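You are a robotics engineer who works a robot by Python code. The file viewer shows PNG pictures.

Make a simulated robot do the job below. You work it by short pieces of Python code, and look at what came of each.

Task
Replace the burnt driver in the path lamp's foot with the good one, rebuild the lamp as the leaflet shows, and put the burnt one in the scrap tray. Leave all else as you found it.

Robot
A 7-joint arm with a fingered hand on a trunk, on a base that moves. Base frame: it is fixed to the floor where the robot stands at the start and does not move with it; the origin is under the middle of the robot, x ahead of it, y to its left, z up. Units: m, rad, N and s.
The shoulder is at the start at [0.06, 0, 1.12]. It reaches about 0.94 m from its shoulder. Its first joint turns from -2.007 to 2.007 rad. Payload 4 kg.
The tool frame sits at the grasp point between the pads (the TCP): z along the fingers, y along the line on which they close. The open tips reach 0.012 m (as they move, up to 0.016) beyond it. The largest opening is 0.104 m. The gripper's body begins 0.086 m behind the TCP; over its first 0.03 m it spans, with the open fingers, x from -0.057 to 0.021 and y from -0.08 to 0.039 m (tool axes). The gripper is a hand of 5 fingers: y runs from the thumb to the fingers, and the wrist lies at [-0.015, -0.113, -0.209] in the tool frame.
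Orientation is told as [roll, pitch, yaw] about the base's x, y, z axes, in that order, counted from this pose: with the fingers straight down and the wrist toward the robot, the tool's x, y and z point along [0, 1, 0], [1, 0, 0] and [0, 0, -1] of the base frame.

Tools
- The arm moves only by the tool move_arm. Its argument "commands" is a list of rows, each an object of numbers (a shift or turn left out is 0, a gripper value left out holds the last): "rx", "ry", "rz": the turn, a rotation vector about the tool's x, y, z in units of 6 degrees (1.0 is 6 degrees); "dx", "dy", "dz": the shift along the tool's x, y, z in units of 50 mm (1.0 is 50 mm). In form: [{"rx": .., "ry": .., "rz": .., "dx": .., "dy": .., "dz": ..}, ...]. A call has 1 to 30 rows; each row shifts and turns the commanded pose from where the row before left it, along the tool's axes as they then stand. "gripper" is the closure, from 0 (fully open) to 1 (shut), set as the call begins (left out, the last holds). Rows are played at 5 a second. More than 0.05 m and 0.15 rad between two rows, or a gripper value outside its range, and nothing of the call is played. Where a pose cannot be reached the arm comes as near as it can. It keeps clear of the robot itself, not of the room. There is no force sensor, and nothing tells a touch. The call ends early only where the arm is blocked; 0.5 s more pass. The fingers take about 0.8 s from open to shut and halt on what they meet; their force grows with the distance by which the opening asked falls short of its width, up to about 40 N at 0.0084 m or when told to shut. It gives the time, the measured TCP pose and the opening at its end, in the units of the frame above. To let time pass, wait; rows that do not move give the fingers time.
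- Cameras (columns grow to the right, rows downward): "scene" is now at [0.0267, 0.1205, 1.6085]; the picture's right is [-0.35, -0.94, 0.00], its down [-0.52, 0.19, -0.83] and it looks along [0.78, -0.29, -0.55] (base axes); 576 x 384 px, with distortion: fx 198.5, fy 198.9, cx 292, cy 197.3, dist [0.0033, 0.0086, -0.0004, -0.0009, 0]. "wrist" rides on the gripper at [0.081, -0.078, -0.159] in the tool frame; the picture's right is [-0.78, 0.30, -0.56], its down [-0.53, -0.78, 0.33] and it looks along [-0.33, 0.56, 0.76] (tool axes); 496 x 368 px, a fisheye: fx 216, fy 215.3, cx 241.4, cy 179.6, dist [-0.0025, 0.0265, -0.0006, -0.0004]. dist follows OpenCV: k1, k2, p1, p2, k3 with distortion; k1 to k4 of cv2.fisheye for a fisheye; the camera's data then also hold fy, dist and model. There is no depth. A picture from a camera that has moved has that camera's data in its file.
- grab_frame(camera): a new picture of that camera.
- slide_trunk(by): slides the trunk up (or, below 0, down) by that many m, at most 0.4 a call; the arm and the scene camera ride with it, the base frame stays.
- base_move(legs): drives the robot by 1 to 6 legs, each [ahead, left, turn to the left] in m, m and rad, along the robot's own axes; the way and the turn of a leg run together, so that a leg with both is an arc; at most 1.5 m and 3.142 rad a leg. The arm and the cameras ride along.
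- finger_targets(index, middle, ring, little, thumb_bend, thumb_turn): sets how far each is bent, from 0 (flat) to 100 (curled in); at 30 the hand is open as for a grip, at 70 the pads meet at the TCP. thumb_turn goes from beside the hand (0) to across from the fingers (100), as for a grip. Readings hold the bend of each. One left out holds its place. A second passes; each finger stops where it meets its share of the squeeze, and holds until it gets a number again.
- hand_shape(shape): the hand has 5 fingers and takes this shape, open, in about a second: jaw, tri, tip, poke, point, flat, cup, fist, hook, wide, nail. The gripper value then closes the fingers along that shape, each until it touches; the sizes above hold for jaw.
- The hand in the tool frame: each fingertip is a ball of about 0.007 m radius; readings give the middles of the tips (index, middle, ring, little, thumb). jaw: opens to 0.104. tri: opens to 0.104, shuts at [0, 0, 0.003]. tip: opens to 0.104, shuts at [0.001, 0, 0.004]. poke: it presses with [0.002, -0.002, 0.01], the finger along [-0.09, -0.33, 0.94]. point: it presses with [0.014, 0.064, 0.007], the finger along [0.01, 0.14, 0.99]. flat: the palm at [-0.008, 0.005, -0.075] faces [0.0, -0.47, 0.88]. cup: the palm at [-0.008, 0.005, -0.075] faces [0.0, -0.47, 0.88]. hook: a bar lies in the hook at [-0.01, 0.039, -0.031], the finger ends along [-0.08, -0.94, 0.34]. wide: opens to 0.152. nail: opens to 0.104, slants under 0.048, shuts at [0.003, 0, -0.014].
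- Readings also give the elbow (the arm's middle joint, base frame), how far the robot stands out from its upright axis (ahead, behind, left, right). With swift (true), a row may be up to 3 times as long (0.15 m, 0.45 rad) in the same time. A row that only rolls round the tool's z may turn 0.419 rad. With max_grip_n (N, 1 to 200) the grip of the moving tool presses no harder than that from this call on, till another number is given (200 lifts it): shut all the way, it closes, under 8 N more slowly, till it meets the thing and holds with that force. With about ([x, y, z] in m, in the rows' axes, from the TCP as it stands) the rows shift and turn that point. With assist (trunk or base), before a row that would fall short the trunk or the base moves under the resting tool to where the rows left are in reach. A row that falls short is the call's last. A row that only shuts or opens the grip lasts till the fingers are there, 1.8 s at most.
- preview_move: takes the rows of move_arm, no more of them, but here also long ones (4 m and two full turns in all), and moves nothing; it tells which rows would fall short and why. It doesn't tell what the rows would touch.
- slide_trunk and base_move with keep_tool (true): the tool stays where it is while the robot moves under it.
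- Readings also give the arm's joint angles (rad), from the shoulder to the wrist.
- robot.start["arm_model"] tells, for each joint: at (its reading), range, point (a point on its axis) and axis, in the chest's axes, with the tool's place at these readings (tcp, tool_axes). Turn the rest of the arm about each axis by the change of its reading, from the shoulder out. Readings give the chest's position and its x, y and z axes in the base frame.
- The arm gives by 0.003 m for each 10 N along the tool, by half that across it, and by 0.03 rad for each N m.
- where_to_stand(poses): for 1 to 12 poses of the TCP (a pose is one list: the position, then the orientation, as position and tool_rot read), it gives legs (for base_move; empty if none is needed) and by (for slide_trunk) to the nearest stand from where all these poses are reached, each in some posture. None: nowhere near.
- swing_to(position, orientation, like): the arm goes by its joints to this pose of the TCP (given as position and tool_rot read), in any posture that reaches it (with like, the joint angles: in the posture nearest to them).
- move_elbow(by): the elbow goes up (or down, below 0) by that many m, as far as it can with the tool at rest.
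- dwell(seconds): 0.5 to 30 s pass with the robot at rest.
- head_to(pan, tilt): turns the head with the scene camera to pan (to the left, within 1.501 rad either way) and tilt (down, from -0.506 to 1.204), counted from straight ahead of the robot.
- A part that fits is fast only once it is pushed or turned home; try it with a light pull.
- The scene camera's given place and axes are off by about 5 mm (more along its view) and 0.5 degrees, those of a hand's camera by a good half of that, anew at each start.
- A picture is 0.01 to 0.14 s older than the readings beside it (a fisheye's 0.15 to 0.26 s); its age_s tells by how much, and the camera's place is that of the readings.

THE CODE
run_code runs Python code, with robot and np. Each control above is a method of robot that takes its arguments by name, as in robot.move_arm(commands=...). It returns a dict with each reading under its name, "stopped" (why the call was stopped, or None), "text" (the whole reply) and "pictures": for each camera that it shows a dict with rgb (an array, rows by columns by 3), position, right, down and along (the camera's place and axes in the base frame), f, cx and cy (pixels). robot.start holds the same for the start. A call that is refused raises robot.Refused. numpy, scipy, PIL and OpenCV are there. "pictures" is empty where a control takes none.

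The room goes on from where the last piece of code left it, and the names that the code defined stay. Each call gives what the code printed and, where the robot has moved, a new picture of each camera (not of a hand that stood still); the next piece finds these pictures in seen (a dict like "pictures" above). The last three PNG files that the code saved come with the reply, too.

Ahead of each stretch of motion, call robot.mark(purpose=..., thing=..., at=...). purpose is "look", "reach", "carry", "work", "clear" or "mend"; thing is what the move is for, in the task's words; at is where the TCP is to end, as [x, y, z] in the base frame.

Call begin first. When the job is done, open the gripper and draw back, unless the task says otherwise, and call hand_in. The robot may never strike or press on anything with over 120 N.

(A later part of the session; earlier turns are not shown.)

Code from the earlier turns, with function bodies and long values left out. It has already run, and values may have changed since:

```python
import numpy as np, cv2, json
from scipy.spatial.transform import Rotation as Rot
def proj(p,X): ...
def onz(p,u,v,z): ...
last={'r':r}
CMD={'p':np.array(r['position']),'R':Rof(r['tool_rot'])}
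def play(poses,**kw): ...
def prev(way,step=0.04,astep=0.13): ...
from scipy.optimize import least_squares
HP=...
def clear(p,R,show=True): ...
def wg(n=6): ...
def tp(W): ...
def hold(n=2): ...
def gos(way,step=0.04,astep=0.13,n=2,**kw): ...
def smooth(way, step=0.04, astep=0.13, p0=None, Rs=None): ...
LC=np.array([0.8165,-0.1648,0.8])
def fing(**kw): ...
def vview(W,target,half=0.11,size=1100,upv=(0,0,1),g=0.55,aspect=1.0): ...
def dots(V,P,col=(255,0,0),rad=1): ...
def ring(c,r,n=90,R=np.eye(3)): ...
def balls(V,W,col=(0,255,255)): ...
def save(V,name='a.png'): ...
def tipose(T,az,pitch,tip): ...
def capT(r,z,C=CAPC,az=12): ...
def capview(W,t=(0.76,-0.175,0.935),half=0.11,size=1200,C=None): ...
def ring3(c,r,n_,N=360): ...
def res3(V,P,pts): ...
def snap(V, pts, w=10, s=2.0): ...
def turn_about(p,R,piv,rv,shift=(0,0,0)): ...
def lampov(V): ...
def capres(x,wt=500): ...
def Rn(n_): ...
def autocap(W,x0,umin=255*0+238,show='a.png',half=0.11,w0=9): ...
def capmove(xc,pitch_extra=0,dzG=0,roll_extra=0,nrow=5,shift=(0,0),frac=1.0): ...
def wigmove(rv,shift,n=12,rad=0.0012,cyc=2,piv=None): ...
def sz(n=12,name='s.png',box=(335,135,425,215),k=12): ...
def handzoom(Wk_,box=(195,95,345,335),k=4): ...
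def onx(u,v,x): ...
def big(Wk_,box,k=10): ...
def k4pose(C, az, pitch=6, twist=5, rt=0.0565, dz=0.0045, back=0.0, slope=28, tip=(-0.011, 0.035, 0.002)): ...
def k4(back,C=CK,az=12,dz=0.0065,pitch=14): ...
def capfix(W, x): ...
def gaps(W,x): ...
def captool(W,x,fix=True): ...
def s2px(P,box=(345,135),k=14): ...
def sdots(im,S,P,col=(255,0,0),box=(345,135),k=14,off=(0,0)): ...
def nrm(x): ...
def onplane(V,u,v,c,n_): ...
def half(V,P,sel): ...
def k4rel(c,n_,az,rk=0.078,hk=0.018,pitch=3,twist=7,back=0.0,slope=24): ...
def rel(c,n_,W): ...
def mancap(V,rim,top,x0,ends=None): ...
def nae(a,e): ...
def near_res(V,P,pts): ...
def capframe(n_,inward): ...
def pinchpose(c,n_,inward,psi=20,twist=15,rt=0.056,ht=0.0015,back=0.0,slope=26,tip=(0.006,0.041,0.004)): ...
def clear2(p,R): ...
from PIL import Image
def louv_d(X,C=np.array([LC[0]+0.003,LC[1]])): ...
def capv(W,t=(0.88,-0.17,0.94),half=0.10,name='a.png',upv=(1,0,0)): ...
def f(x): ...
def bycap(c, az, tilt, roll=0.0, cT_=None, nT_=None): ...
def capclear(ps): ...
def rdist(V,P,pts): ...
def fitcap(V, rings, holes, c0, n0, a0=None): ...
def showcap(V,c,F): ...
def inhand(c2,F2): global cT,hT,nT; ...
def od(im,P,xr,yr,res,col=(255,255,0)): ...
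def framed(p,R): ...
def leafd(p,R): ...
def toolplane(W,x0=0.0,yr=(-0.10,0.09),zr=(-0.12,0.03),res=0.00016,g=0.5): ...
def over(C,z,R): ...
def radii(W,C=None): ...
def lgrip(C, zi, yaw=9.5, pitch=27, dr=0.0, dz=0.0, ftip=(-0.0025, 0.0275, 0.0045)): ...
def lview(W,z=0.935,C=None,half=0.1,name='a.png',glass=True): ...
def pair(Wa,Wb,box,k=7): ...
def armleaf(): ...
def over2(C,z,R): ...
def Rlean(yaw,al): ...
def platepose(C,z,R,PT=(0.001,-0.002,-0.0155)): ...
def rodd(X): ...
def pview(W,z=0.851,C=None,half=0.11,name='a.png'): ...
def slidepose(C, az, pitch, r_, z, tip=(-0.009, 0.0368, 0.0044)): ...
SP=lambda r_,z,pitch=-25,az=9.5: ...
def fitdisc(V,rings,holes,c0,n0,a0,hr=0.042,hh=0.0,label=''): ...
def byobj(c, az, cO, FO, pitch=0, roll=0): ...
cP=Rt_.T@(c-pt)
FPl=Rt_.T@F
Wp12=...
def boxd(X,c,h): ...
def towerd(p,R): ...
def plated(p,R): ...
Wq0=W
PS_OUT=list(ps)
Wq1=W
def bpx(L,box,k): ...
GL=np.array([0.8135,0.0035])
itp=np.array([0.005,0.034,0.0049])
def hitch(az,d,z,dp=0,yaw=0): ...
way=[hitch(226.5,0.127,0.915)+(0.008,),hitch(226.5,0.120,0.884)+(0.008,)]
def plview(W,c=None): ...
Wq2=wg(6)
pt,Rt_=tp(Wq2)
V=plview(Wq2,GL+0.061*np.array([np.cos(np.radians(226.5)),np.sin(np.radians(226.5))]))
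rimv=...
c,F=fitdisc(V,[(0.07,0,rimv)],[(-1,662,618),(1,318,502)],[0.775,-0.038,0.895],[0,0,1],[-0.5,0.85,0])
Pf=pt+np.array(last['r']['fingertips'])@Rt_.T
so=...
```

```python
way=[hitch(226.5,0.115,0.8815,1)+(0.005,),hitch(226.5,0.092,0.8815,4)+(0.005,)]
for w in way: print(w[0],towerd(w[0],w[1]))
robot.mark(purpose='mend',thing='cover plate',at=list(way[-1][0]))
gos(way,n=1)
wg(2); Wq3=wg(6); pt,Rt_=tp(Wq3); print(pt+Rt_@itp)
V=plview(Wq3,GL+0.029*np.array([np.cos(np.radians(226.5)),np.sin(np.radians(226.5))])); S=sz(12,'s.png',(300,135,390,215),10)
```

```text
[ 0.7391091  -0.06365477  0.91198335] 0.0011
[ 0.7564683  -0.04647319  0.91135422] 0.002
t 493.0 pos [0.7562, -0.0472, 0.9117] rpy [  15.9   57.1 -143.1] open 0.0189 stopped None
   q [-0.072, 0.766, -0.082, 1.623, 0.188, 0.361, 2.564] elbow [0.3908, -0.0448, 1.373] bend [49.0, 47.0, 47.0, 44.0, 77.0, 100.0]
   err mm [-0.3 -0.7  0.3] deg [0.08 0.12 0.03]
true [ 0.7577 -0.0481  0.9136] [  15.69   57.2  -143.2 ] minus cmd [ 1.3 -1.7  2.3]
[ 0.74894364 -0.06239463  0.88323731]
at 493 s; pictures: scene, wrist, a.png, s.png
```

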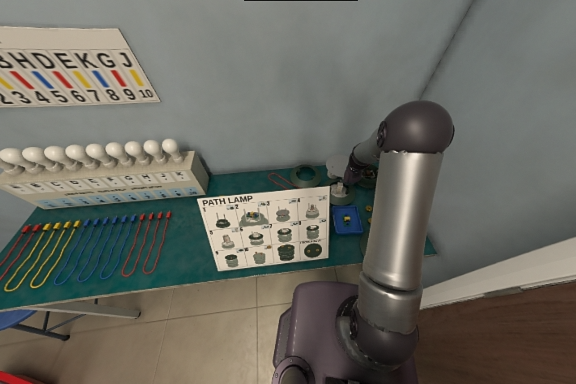

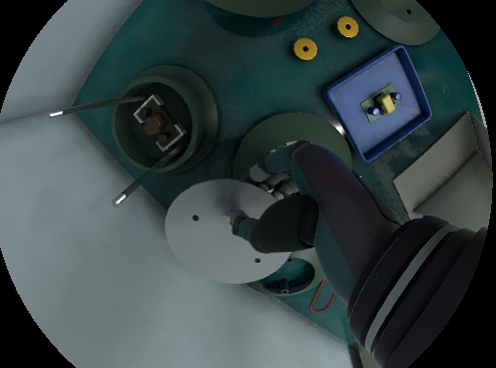

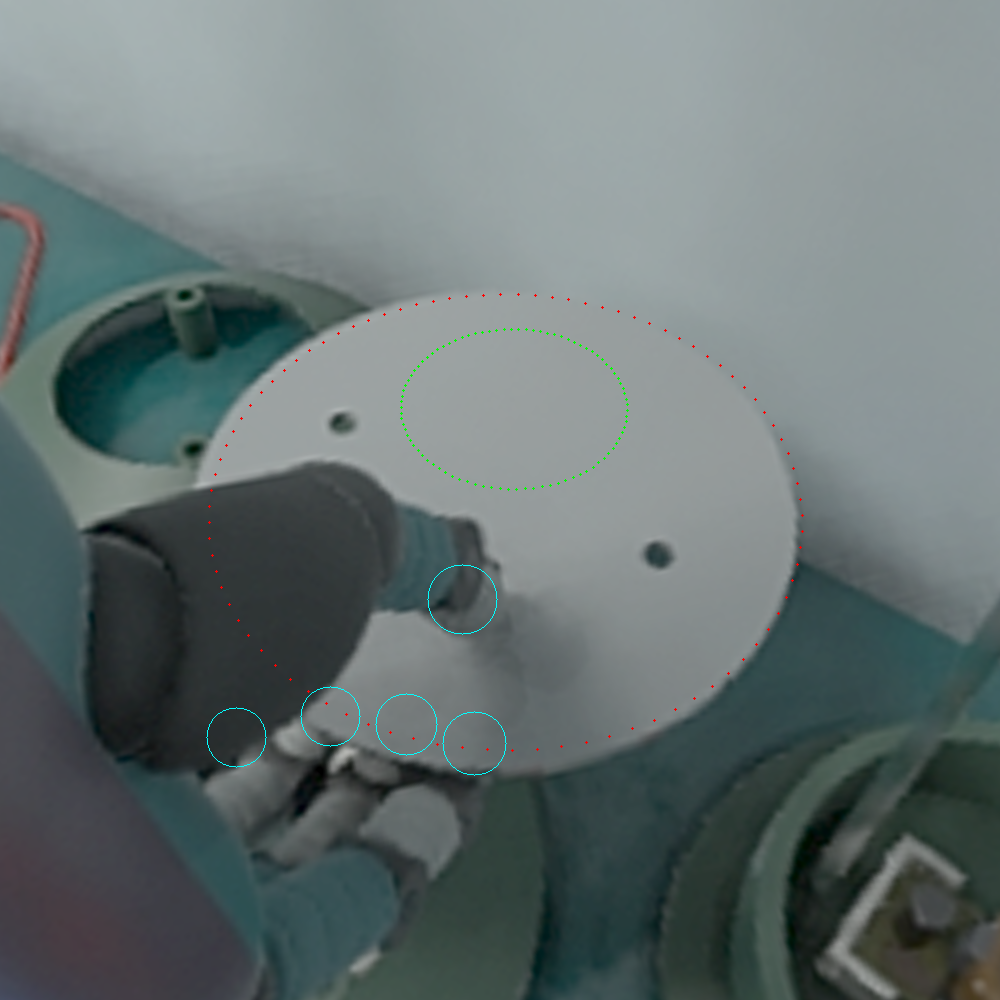

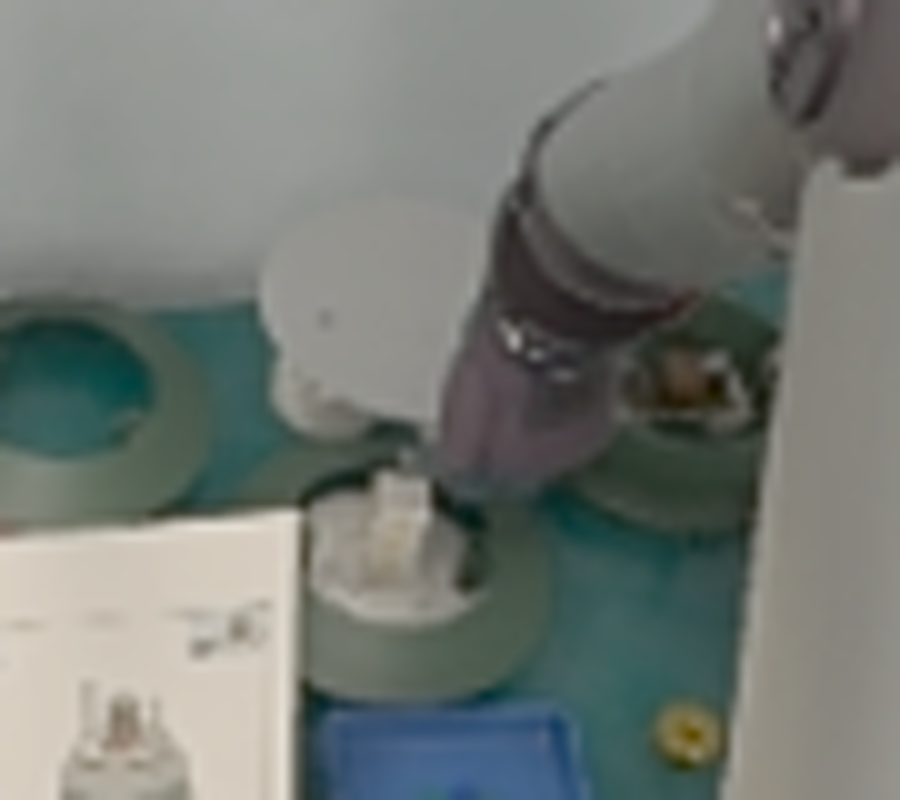

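```python
def autorim(V,c,r=0.07,n=120,skip=None,w=25):
    # strongest radial edge near the predicted rim
    g=cv2.GaussianBlur(V['rgb'].astype(np.float32),(0,0),2); P=proj(V,ring(c,r,n)); c0=proj(V,c)[0]; out=[]
    for q in P:
        d=(q-c0)/np.linalg.norm(q-c0); t=np.arange(-w,w+1); X=(q+t[:,None]*d).astype(np.float32)
        s=cv2.remap(g,X[:,0][None],X[:,1][None],cv2.INTER_LINEAR)[0]; e=np.linalg.norm(s[4:]-s[:-4],axis=1); k=e.argmax()
        if e[k]>6 and (skip is None or not skip(X[k+2])): out.append(X[k+2])
    return np.array(out,float)
rimv=np.array([(197,480),(225,410),(290,348),(380,303),(500,288),(620,305),(720,365),(780,445),(799,530),(780,615),(725,685),(640,742),(540,772),(450,770),(380,752)],float)
c,F=fitdisc(V,[(0.07,0,rimv)],[(-1,657,554),(1,342,422)],[0.79,-0.02,0.895],[0,0,1],[-0.5,0.85,0])
print(np.linalg.norm(c[:2]-GL))
way=[hitch(226,0.072,0.8825,6)+(0.005,)]
for w in way: print(w[0],towerd(w[0],w[1]))
robot.mark(purpose='mend',thing='cover plate',at=list(way[-1][0]))
gos(way,n=1)
wg(2); Wq4=wg(6); pt,Rt_=tp(Wq4); print(pt+Rt_@itp)
V=plview(Wq4,GL+0.012*np.array([np.cos(np.radians(226.5)),np.sin(np.radians(226.5))])); S=sz(12,'s.png',(300,135,390,215),10)
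```

```text
centre [ 0.7877 -0.0199  0.8993] pitch(far down) -2.1 roll(right down) 1.2 holes az 112.8 rms 2.0
0.0347926343111276
[ 0.77078124 -0.0312052   0.91188846] 0.0077
t 494.5 pos [0.7703, -0.0326, 0.9112] rpy [  15.1   55.4 -143.8] open 0.0191 stopped None
   q [-0.113, 0.801, -0.098, 1.539, 0.131, 0.436, 2.653] elbow [0.3976, -0.031, 1.3619] bend [49.0, 47.0, 47.0, 44.0, 77.0, 100.0]
   err mm [-0.5 -1.4 -0.7] deg [ 0.07 -0.18  0.07]
true [ 0.7725 -0.0326  0.9128] [  14.95   55.34 -143.81] minus cmd [ 1.7 -1.4  0.9]
[ 0.76277682 -0.04729015  0.88291307]
at 495 s; pictures: scene, wrist, a.png, s.png
```

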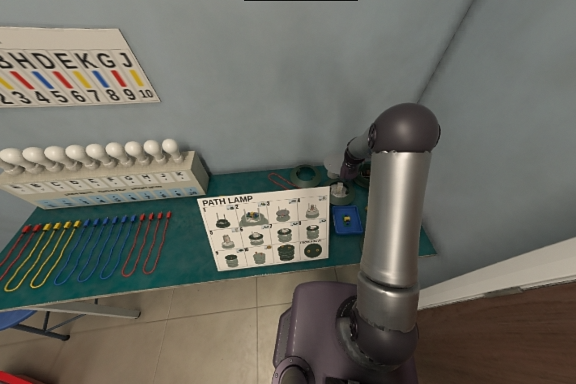

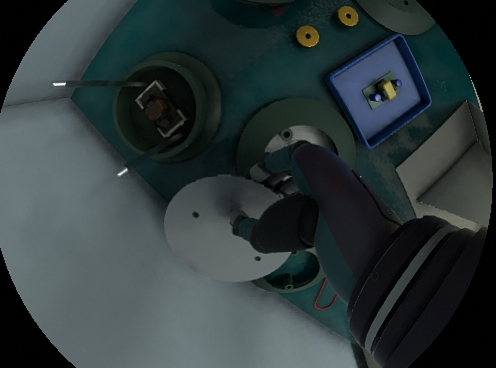

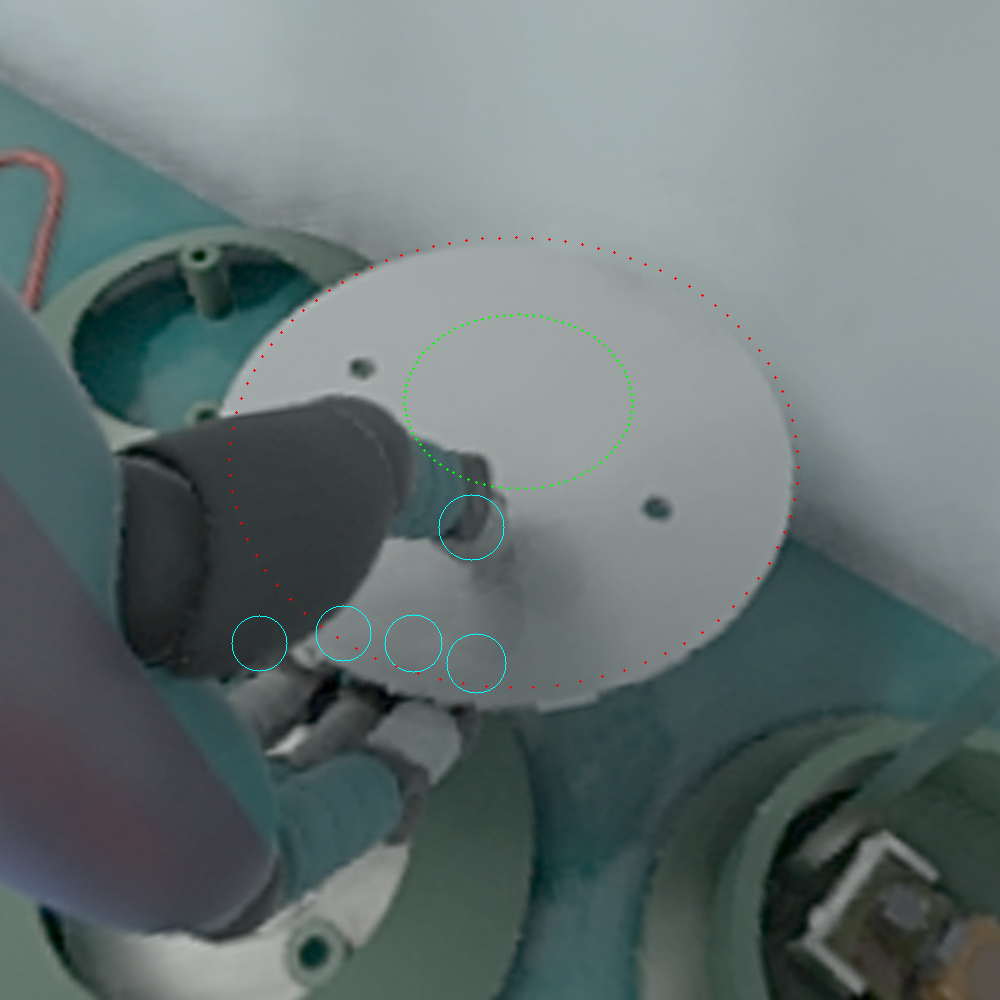

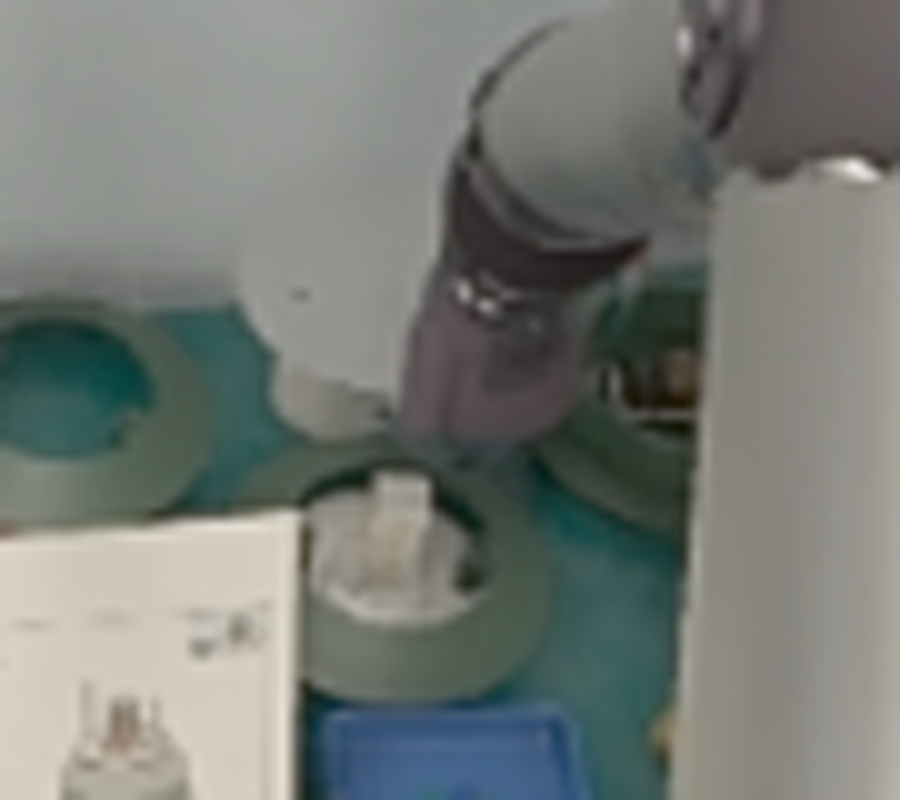

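```python
rimv=np.array([(222,410),(250,352),(310,295),(400,252),(510,236),(620,252),(715,305),(775,380),(796,465),(780,550),(730,620),(650,678),(540,708),(450,707),(370,684)],float)
c,F=fitdisc(V,[(0.07,0,rimv)],[(-1,655,507),(1,362,368)],[0.8,-0.01,0.895],[0,0,1],[-0.5,0.85,0])
print(np.linalg.norm(c[:2]-GL),F[:,2])
way=[hitch(226,0.070,0.878,8)+(0.004,),hitch(226,0.071,0.872,11)+(0.004,)]
for w in way: print(w[0],towerd(w[0],w[1]))
robot.mark(purpose='clear',thing='cover plate',at=list(way[-1][0]))
gos(way,n=1)
wg(2); Wq5=wg(6); pt,Rt_=tp(Wq5); print(pt+np.array(last['r']['fingertips'])@Rt_.T)
V=plview(Wq5,c); S=sz(12,'s.png',(300,135,390,215),10)
```

```text
centre [ 0.799  -0.0083  0.8993] pitch(far down) -2.1 roll(right down) -0.3 holes az 111.3 rms 1.7
0.018691978377121436 [-3.71378648e-02 -9.87258431e-04  9.99309664e-01]
[ 0.77315422 -0.02944575  0.90688629] 0.0049
[ 0.77390232 -0.0296946   0.9000661 ] 0.0008
t 496.1 pos [0.7742, -0.0307, 0.902] rpy [  12.4   50.6 -145.8] open 0.0241 stopped None
   q [-0.145, 0.852, -0.133, 1.45, 0.115, 0.562, 2.681] elbow [0.4074, -0.0228, 1.3491] bend [48.0, 47.0, 47.0, 44.0, 71.0, 100.0]
   err mm [ 0.3 -1.   1.9] deg [ 0.21 -0.12  0.21]
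true [ 0.7752 -0.0307  0.9026] [  12.31   50.67 -145.98] minus cmd [ 1.3 -1.   2.5]
[[ 0.76339074 -0.04599997  0.8734063 ]
 [ 0.7550088  -0.03204535  0.87063485]
 [ 0.74345074 -0.01921628  0.86924347]
 [ 0.72677407 -0.01029562  0.87208527]
 [ 0.77818755 -0.02912986  0.90487749]]
at 497 s; pictures: scene, wrist, a.png, s.png
```

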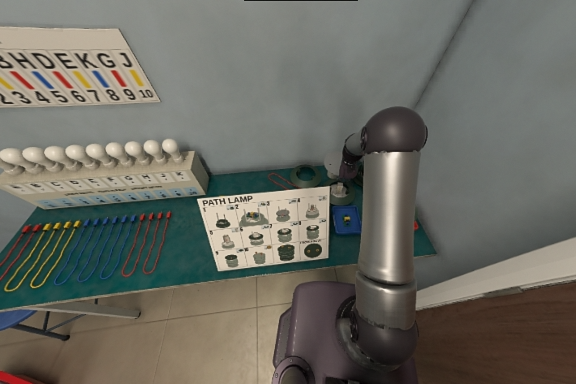

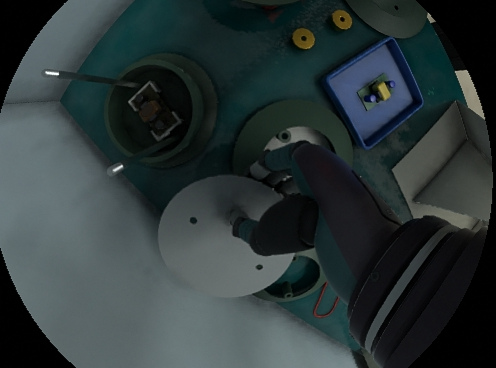

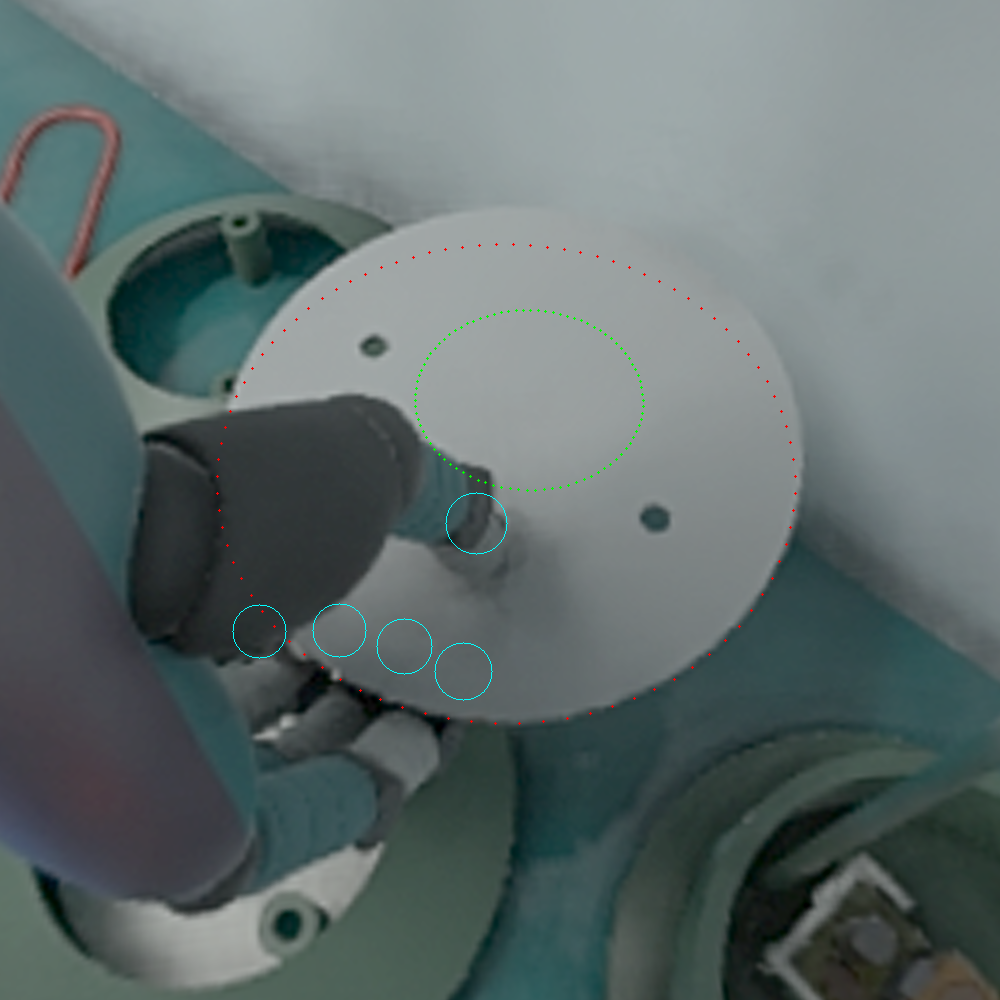

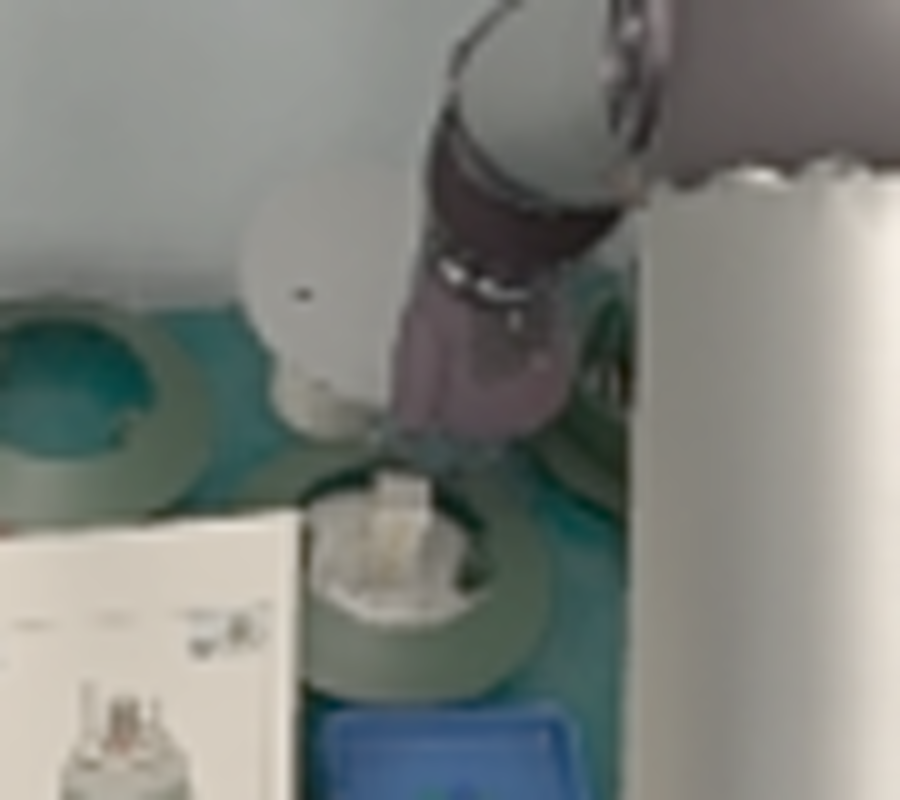

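```python
rimv=np.array([(230,400),(262,322),(330,255),(420,215),(520,205),(630,232),(725,295),(785,375),(804,465),(785,560),(730,637),(640,697),(530,722),(440,715),(350,682)],float)
c,F=fitdisc(V,[(0.07,0,rimv)],[(-1,655,518),(1,373,345)],[0.8,-0.01,0.895],[0,0,1],[-0.5,0.85,0])
print(np.linalg.norm(c[:2]-GL),F[:,2])
robot.mark(purpose='clear',thing='cover plate',at=list(CMD['p']))
fing(thumb_bend=50)
wg(2); Wq6=wg(6); pt,Rt_=tp(Wq6)
V=plview(Wq6,c); S=sz(12,'s.png',(300,135,390,215),10)
```

```text
centre [ 0.7998 -0.0083  0.9005] pitch(far down) -4.4 roll(right down) 5.1 holes az 113.1 rms 2.9
0.018057429850157666 [-0.06182985 -0.10017405  0.99304694]
bend [48.0, 47.0, 47.0, 44.0, 52.0, 100.0] open 0.0538 
  tips [[0.0061, 0.0364, 0.0042], [-0.0114, 0.0358, 0.0044], [-0.0279, 0.0384, -0.0002], [-0.0424, 0.0418, -0.0122], [-0.0024, -0.0324, 0.0034]] 
  span [0.0693 0.0688 0.0753 0.0857]
true [ 0.7752 -0.0308  0.9026] [  12.31   50.67 -145.99] minus cmd [ 1.3 -1.1  2.5]
at 498 s; pictures: scene, wrist, a.png, s.png
```

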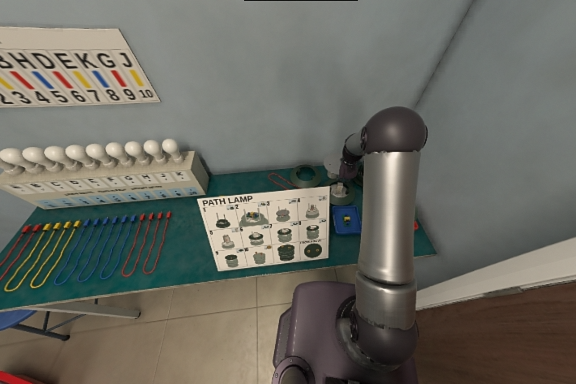

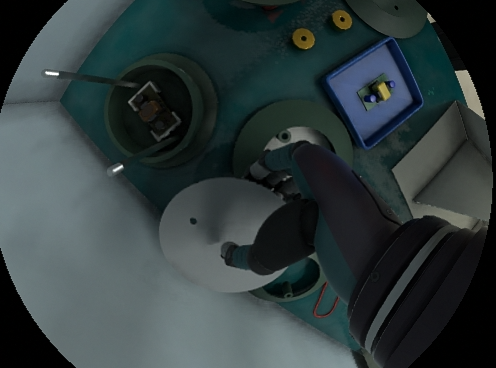

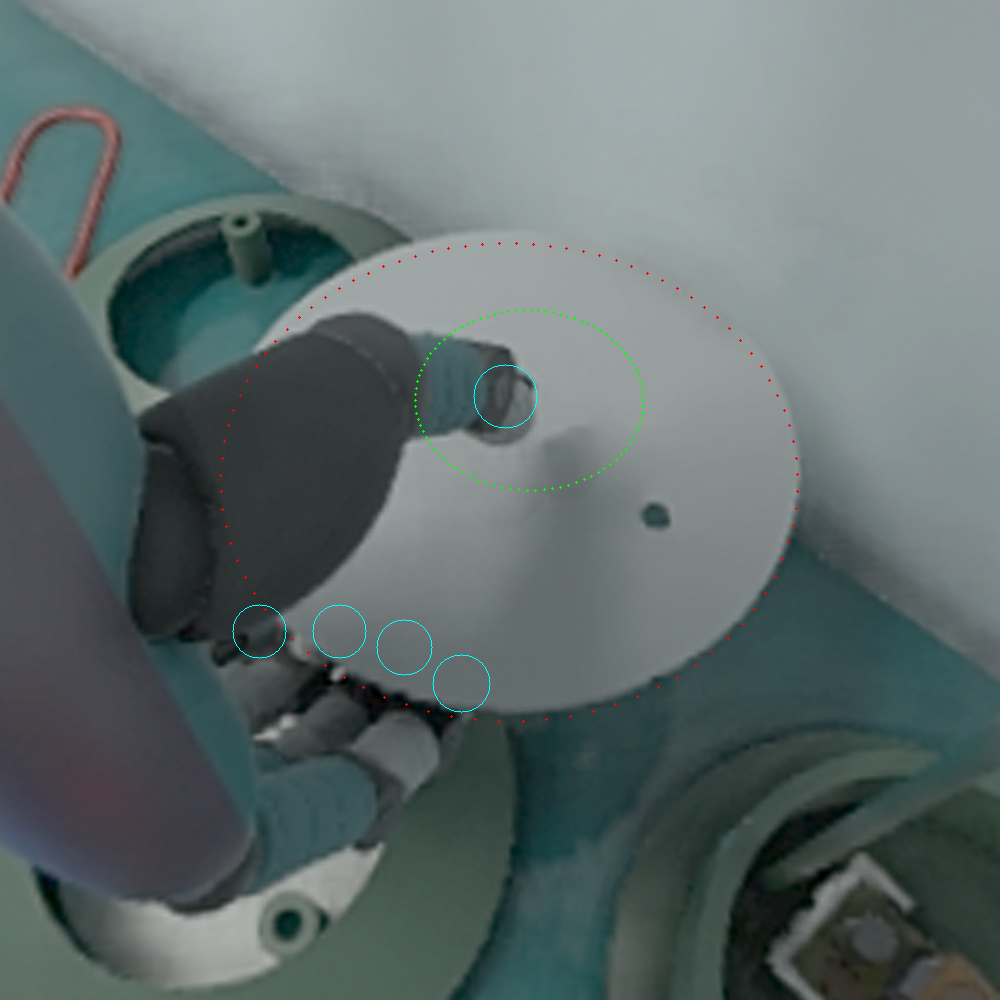

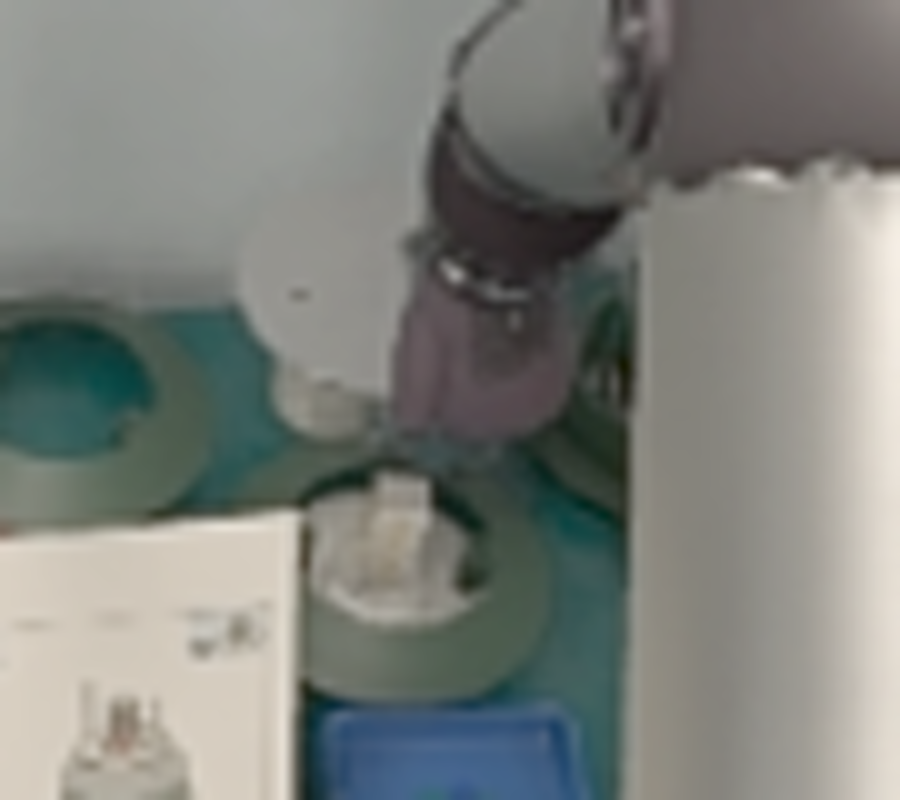

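```python
rimv=np.array([(262,342),(330,275),(420,238),(520,229),(630,255),(725,315),(780,385),(800,470),(783,560),(728,635),(640,690),(530,713),(440,707),(350,676)],float)
c,F=fitdisc(V,[(0.07,0,rimv)],[(-1,655,516)],[0.8,-0.01,0.895],[0,0,1],[-0.5,0.85,0])
GP2=c.copy()
way=[hitch(226,0.085,0.8755,11)+(0.007,),hitch(227,0.100,0.8795,11)+(0.007,),hitch(228,0.112,0.889,11)+(0.008,)]
ps=smooth(way); b_=np.array([0.0013,-0.001,0.002])
for p,R in [(CMD['p'],CMD['R'])]+ps: print(p.round(4),towerd(p,R),plated(p+b_,R))
```

```text
centre [ 0.7991 -0.008   0.8999] pitch(far down) 0.3 roll(right down) 0.3 holes az 112.7 rms 2.1
[ 0.7739 -0.0297  0.9001] 0.0008 0.0043
[ 0.7696 -0.0339  0.9016] 0.0017 0.0039
[ 0.7654 -0.0383  0.9031] 0.0027 0.0062
[ 0.7616 -0.0429  0.9045] 0.0006 0.0099
[ 0.7579 -0.0478  0.9059] 0.0005 0.0111
[ 0.7545 -0.0526  0.908 ] 0.0025 0.0136
[ 0.7513 -0.0572  0.9118] 0.0063 0.0148
[ 0.7483 -0.0619  0.9171] 0.012 0.0168
at 498 s; pictures: none, as the robot has not moved
```

```python
way=[hitch(226,0.082,0.877,11)+(0.007,),hitch(226,0.095,0.883,11)+(0.007,),hitch(226,0.110,0.894,11)+(0.008,)]
ps=smooth(way)
for p,R in ps: print(p.round(4),towerd(p,R),plated(p+b_-[0,0,0.003],R))
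robot.mark(purpose='clear',thing='cover plate',at=list(ps[-1][0]))
play(ps)
wg(2); Wq7=wg(6); pt,Rt_=tp(Wq7)
V=plview(Wq7,GP2); S=sz(12,'s.png',(300,135,390,215),10)
```

```text
[ 0.77   -0.0337  0.9026] 0.0027 0.0055
[ 0.7662 -0.0377  0.9051] 0.0044 0.0062
[ 0.7624 -0.0417  0.9075] 0.0035 0.0091
[ 0.7585 -0.0456  0.9101] 0.0047 0.0091
[ 0.7546 -0.0496  0.9134] 0.0079 0.0104
[ 0.7507 -0.0537  0.9174] 0.0119 0.0119
[ 0.7468 -0.0577  0.9221] 0.0157 0.0151
t 499.8 pos [0.7485, -0.0586, 0.9214] rpy [  12.4   50.6 -145.9] open 0.0542 stopped None
   q [-0.093, 0.754, -0.124, 1.564, 0.122, 0.546, 2.616] elbow [0.3828, -0.0362, 1.3729] bend [48.0, 47.0, 47.0, 44.0, 52.0, 100.0]
   err mm [ 1.7 -0.9 -0.7] deg [ 0.21 -0.12  0.09]
true [ 0.7493 -0.06    0.9221] [  12.56   50.64 -145.73] minus cmd [ 2.5 -2.3  0.1]
at 500 s; pictures: scene, wrist, a.png, s.png
```

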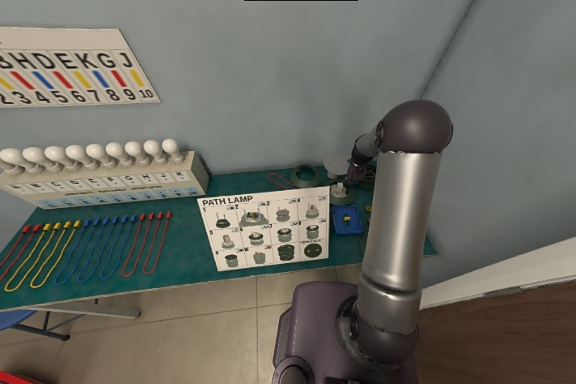

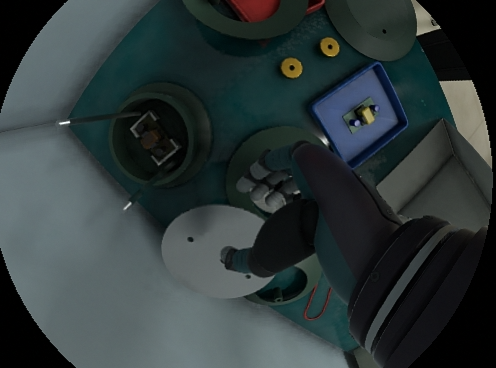

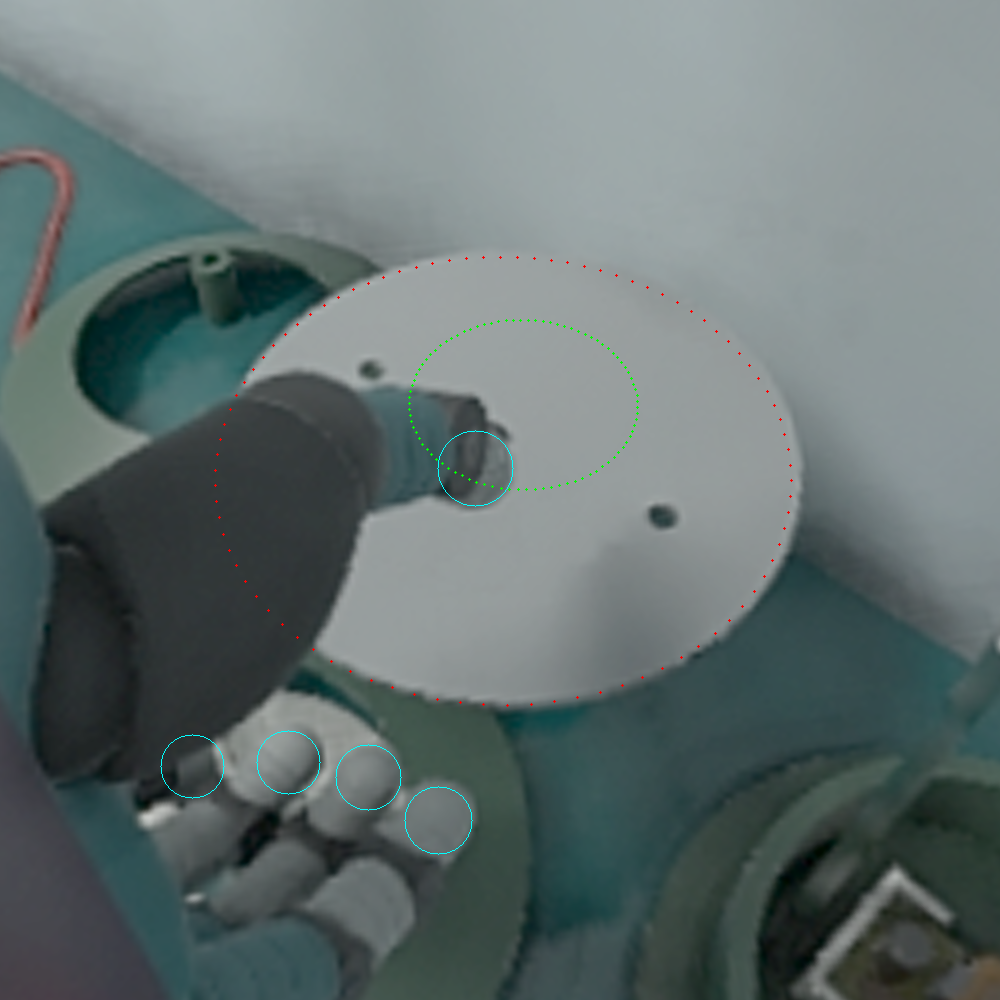

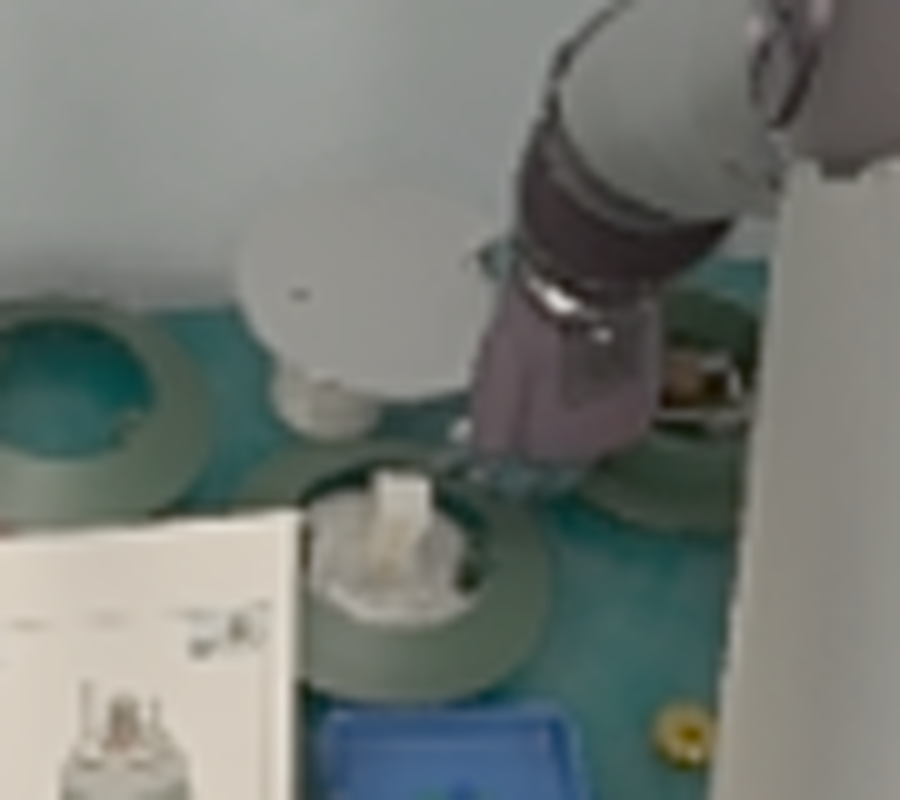

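```python
def topv(W,c,z,half=0.05,size=600,az=9.5,g=0.45):
    a=np.radians(az); f_=np.array([np.cos(a),np.sin(a),0]); l_=np.array([-np.sin(a),np.cos(a),0])
    t=(size/2-np.arange(size))*half*2/size; A,B=np.meshgrid(t,t,indexing='ij')
    X=np.array([c[0],c[1],z])+A.ravel()[:,None]*f_+B.ravel()[:,None]*l_
    uv=proj(W,X).astype(np.float32); rgb=(255*(W['rgb']/255.)**g).astype(np.uint8)
    im=cv2.remap(rgb,uv[:,0].reshape(A.shape),uv[:,1].reshape(A.shape),cv2.INTER_CUBIC)
    for m in np.arange(-int(half*100),int(half*100)+1):
        j=int(round(size/2-m*0.01/(half*2/size))); L=18 if m else 40
        for q in ((j,0,j,L),(j,size-L,j,size),(0,j,L,j),(size-L,j,size,j)): cv2.line(im,q[:2],q[2:],(255,255,0),1)
    cv2.drawMarker(im,(size//2,size//2),(255,0,0),cv2.MARKER_CROSS,12,1)
    return im
Vs=[vview(w,[LC[0],LC[1],0.825],half=0.05,size=600,g=0.42) for w in (Wp12,Wq0,Wq2,Wq4,Wq6,Wq7)]
Image.fromarray(np.vstack([np.hstack([v['rgb'] for v in Vs[:3]]),np.hstack([v['rgb'] for v in Vs[3:]])])).save('a.png')
Vg=[vview(w,[0.55,-0.064,0.812],half=0.05,size=600,g=0.6) for w in (Wq1,Wq2,Wq3,Wq4,Wq6,Wq7)]
Image.fromarray(np.vstack([np.hstack([v['rgb'] for v in Vg[:3]]),np.hstack([v['rgb'] for v in Vg[3:]])])).save('b.png')
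for w in (Wp12,Wq0,Wq1,Wq2,Wq3,Wq4,Wq6,Wq7): print(np.round(w['position'],3))
```

```text
[ 0.662 -0.129  1.066]
[ 0.663 -0.131  1.038]
[ 0.662 -0.166  1.128]
[ 0.663 -0.161  1.07 ]
[ 0.695 -0.138  1.073]
[ 0.715 -0.12   1.076]
[ 0.731 -0.114  1.072]
[ 0.705 -0.143  1.091]
at 500 s; pictures: a.png, b.png
```

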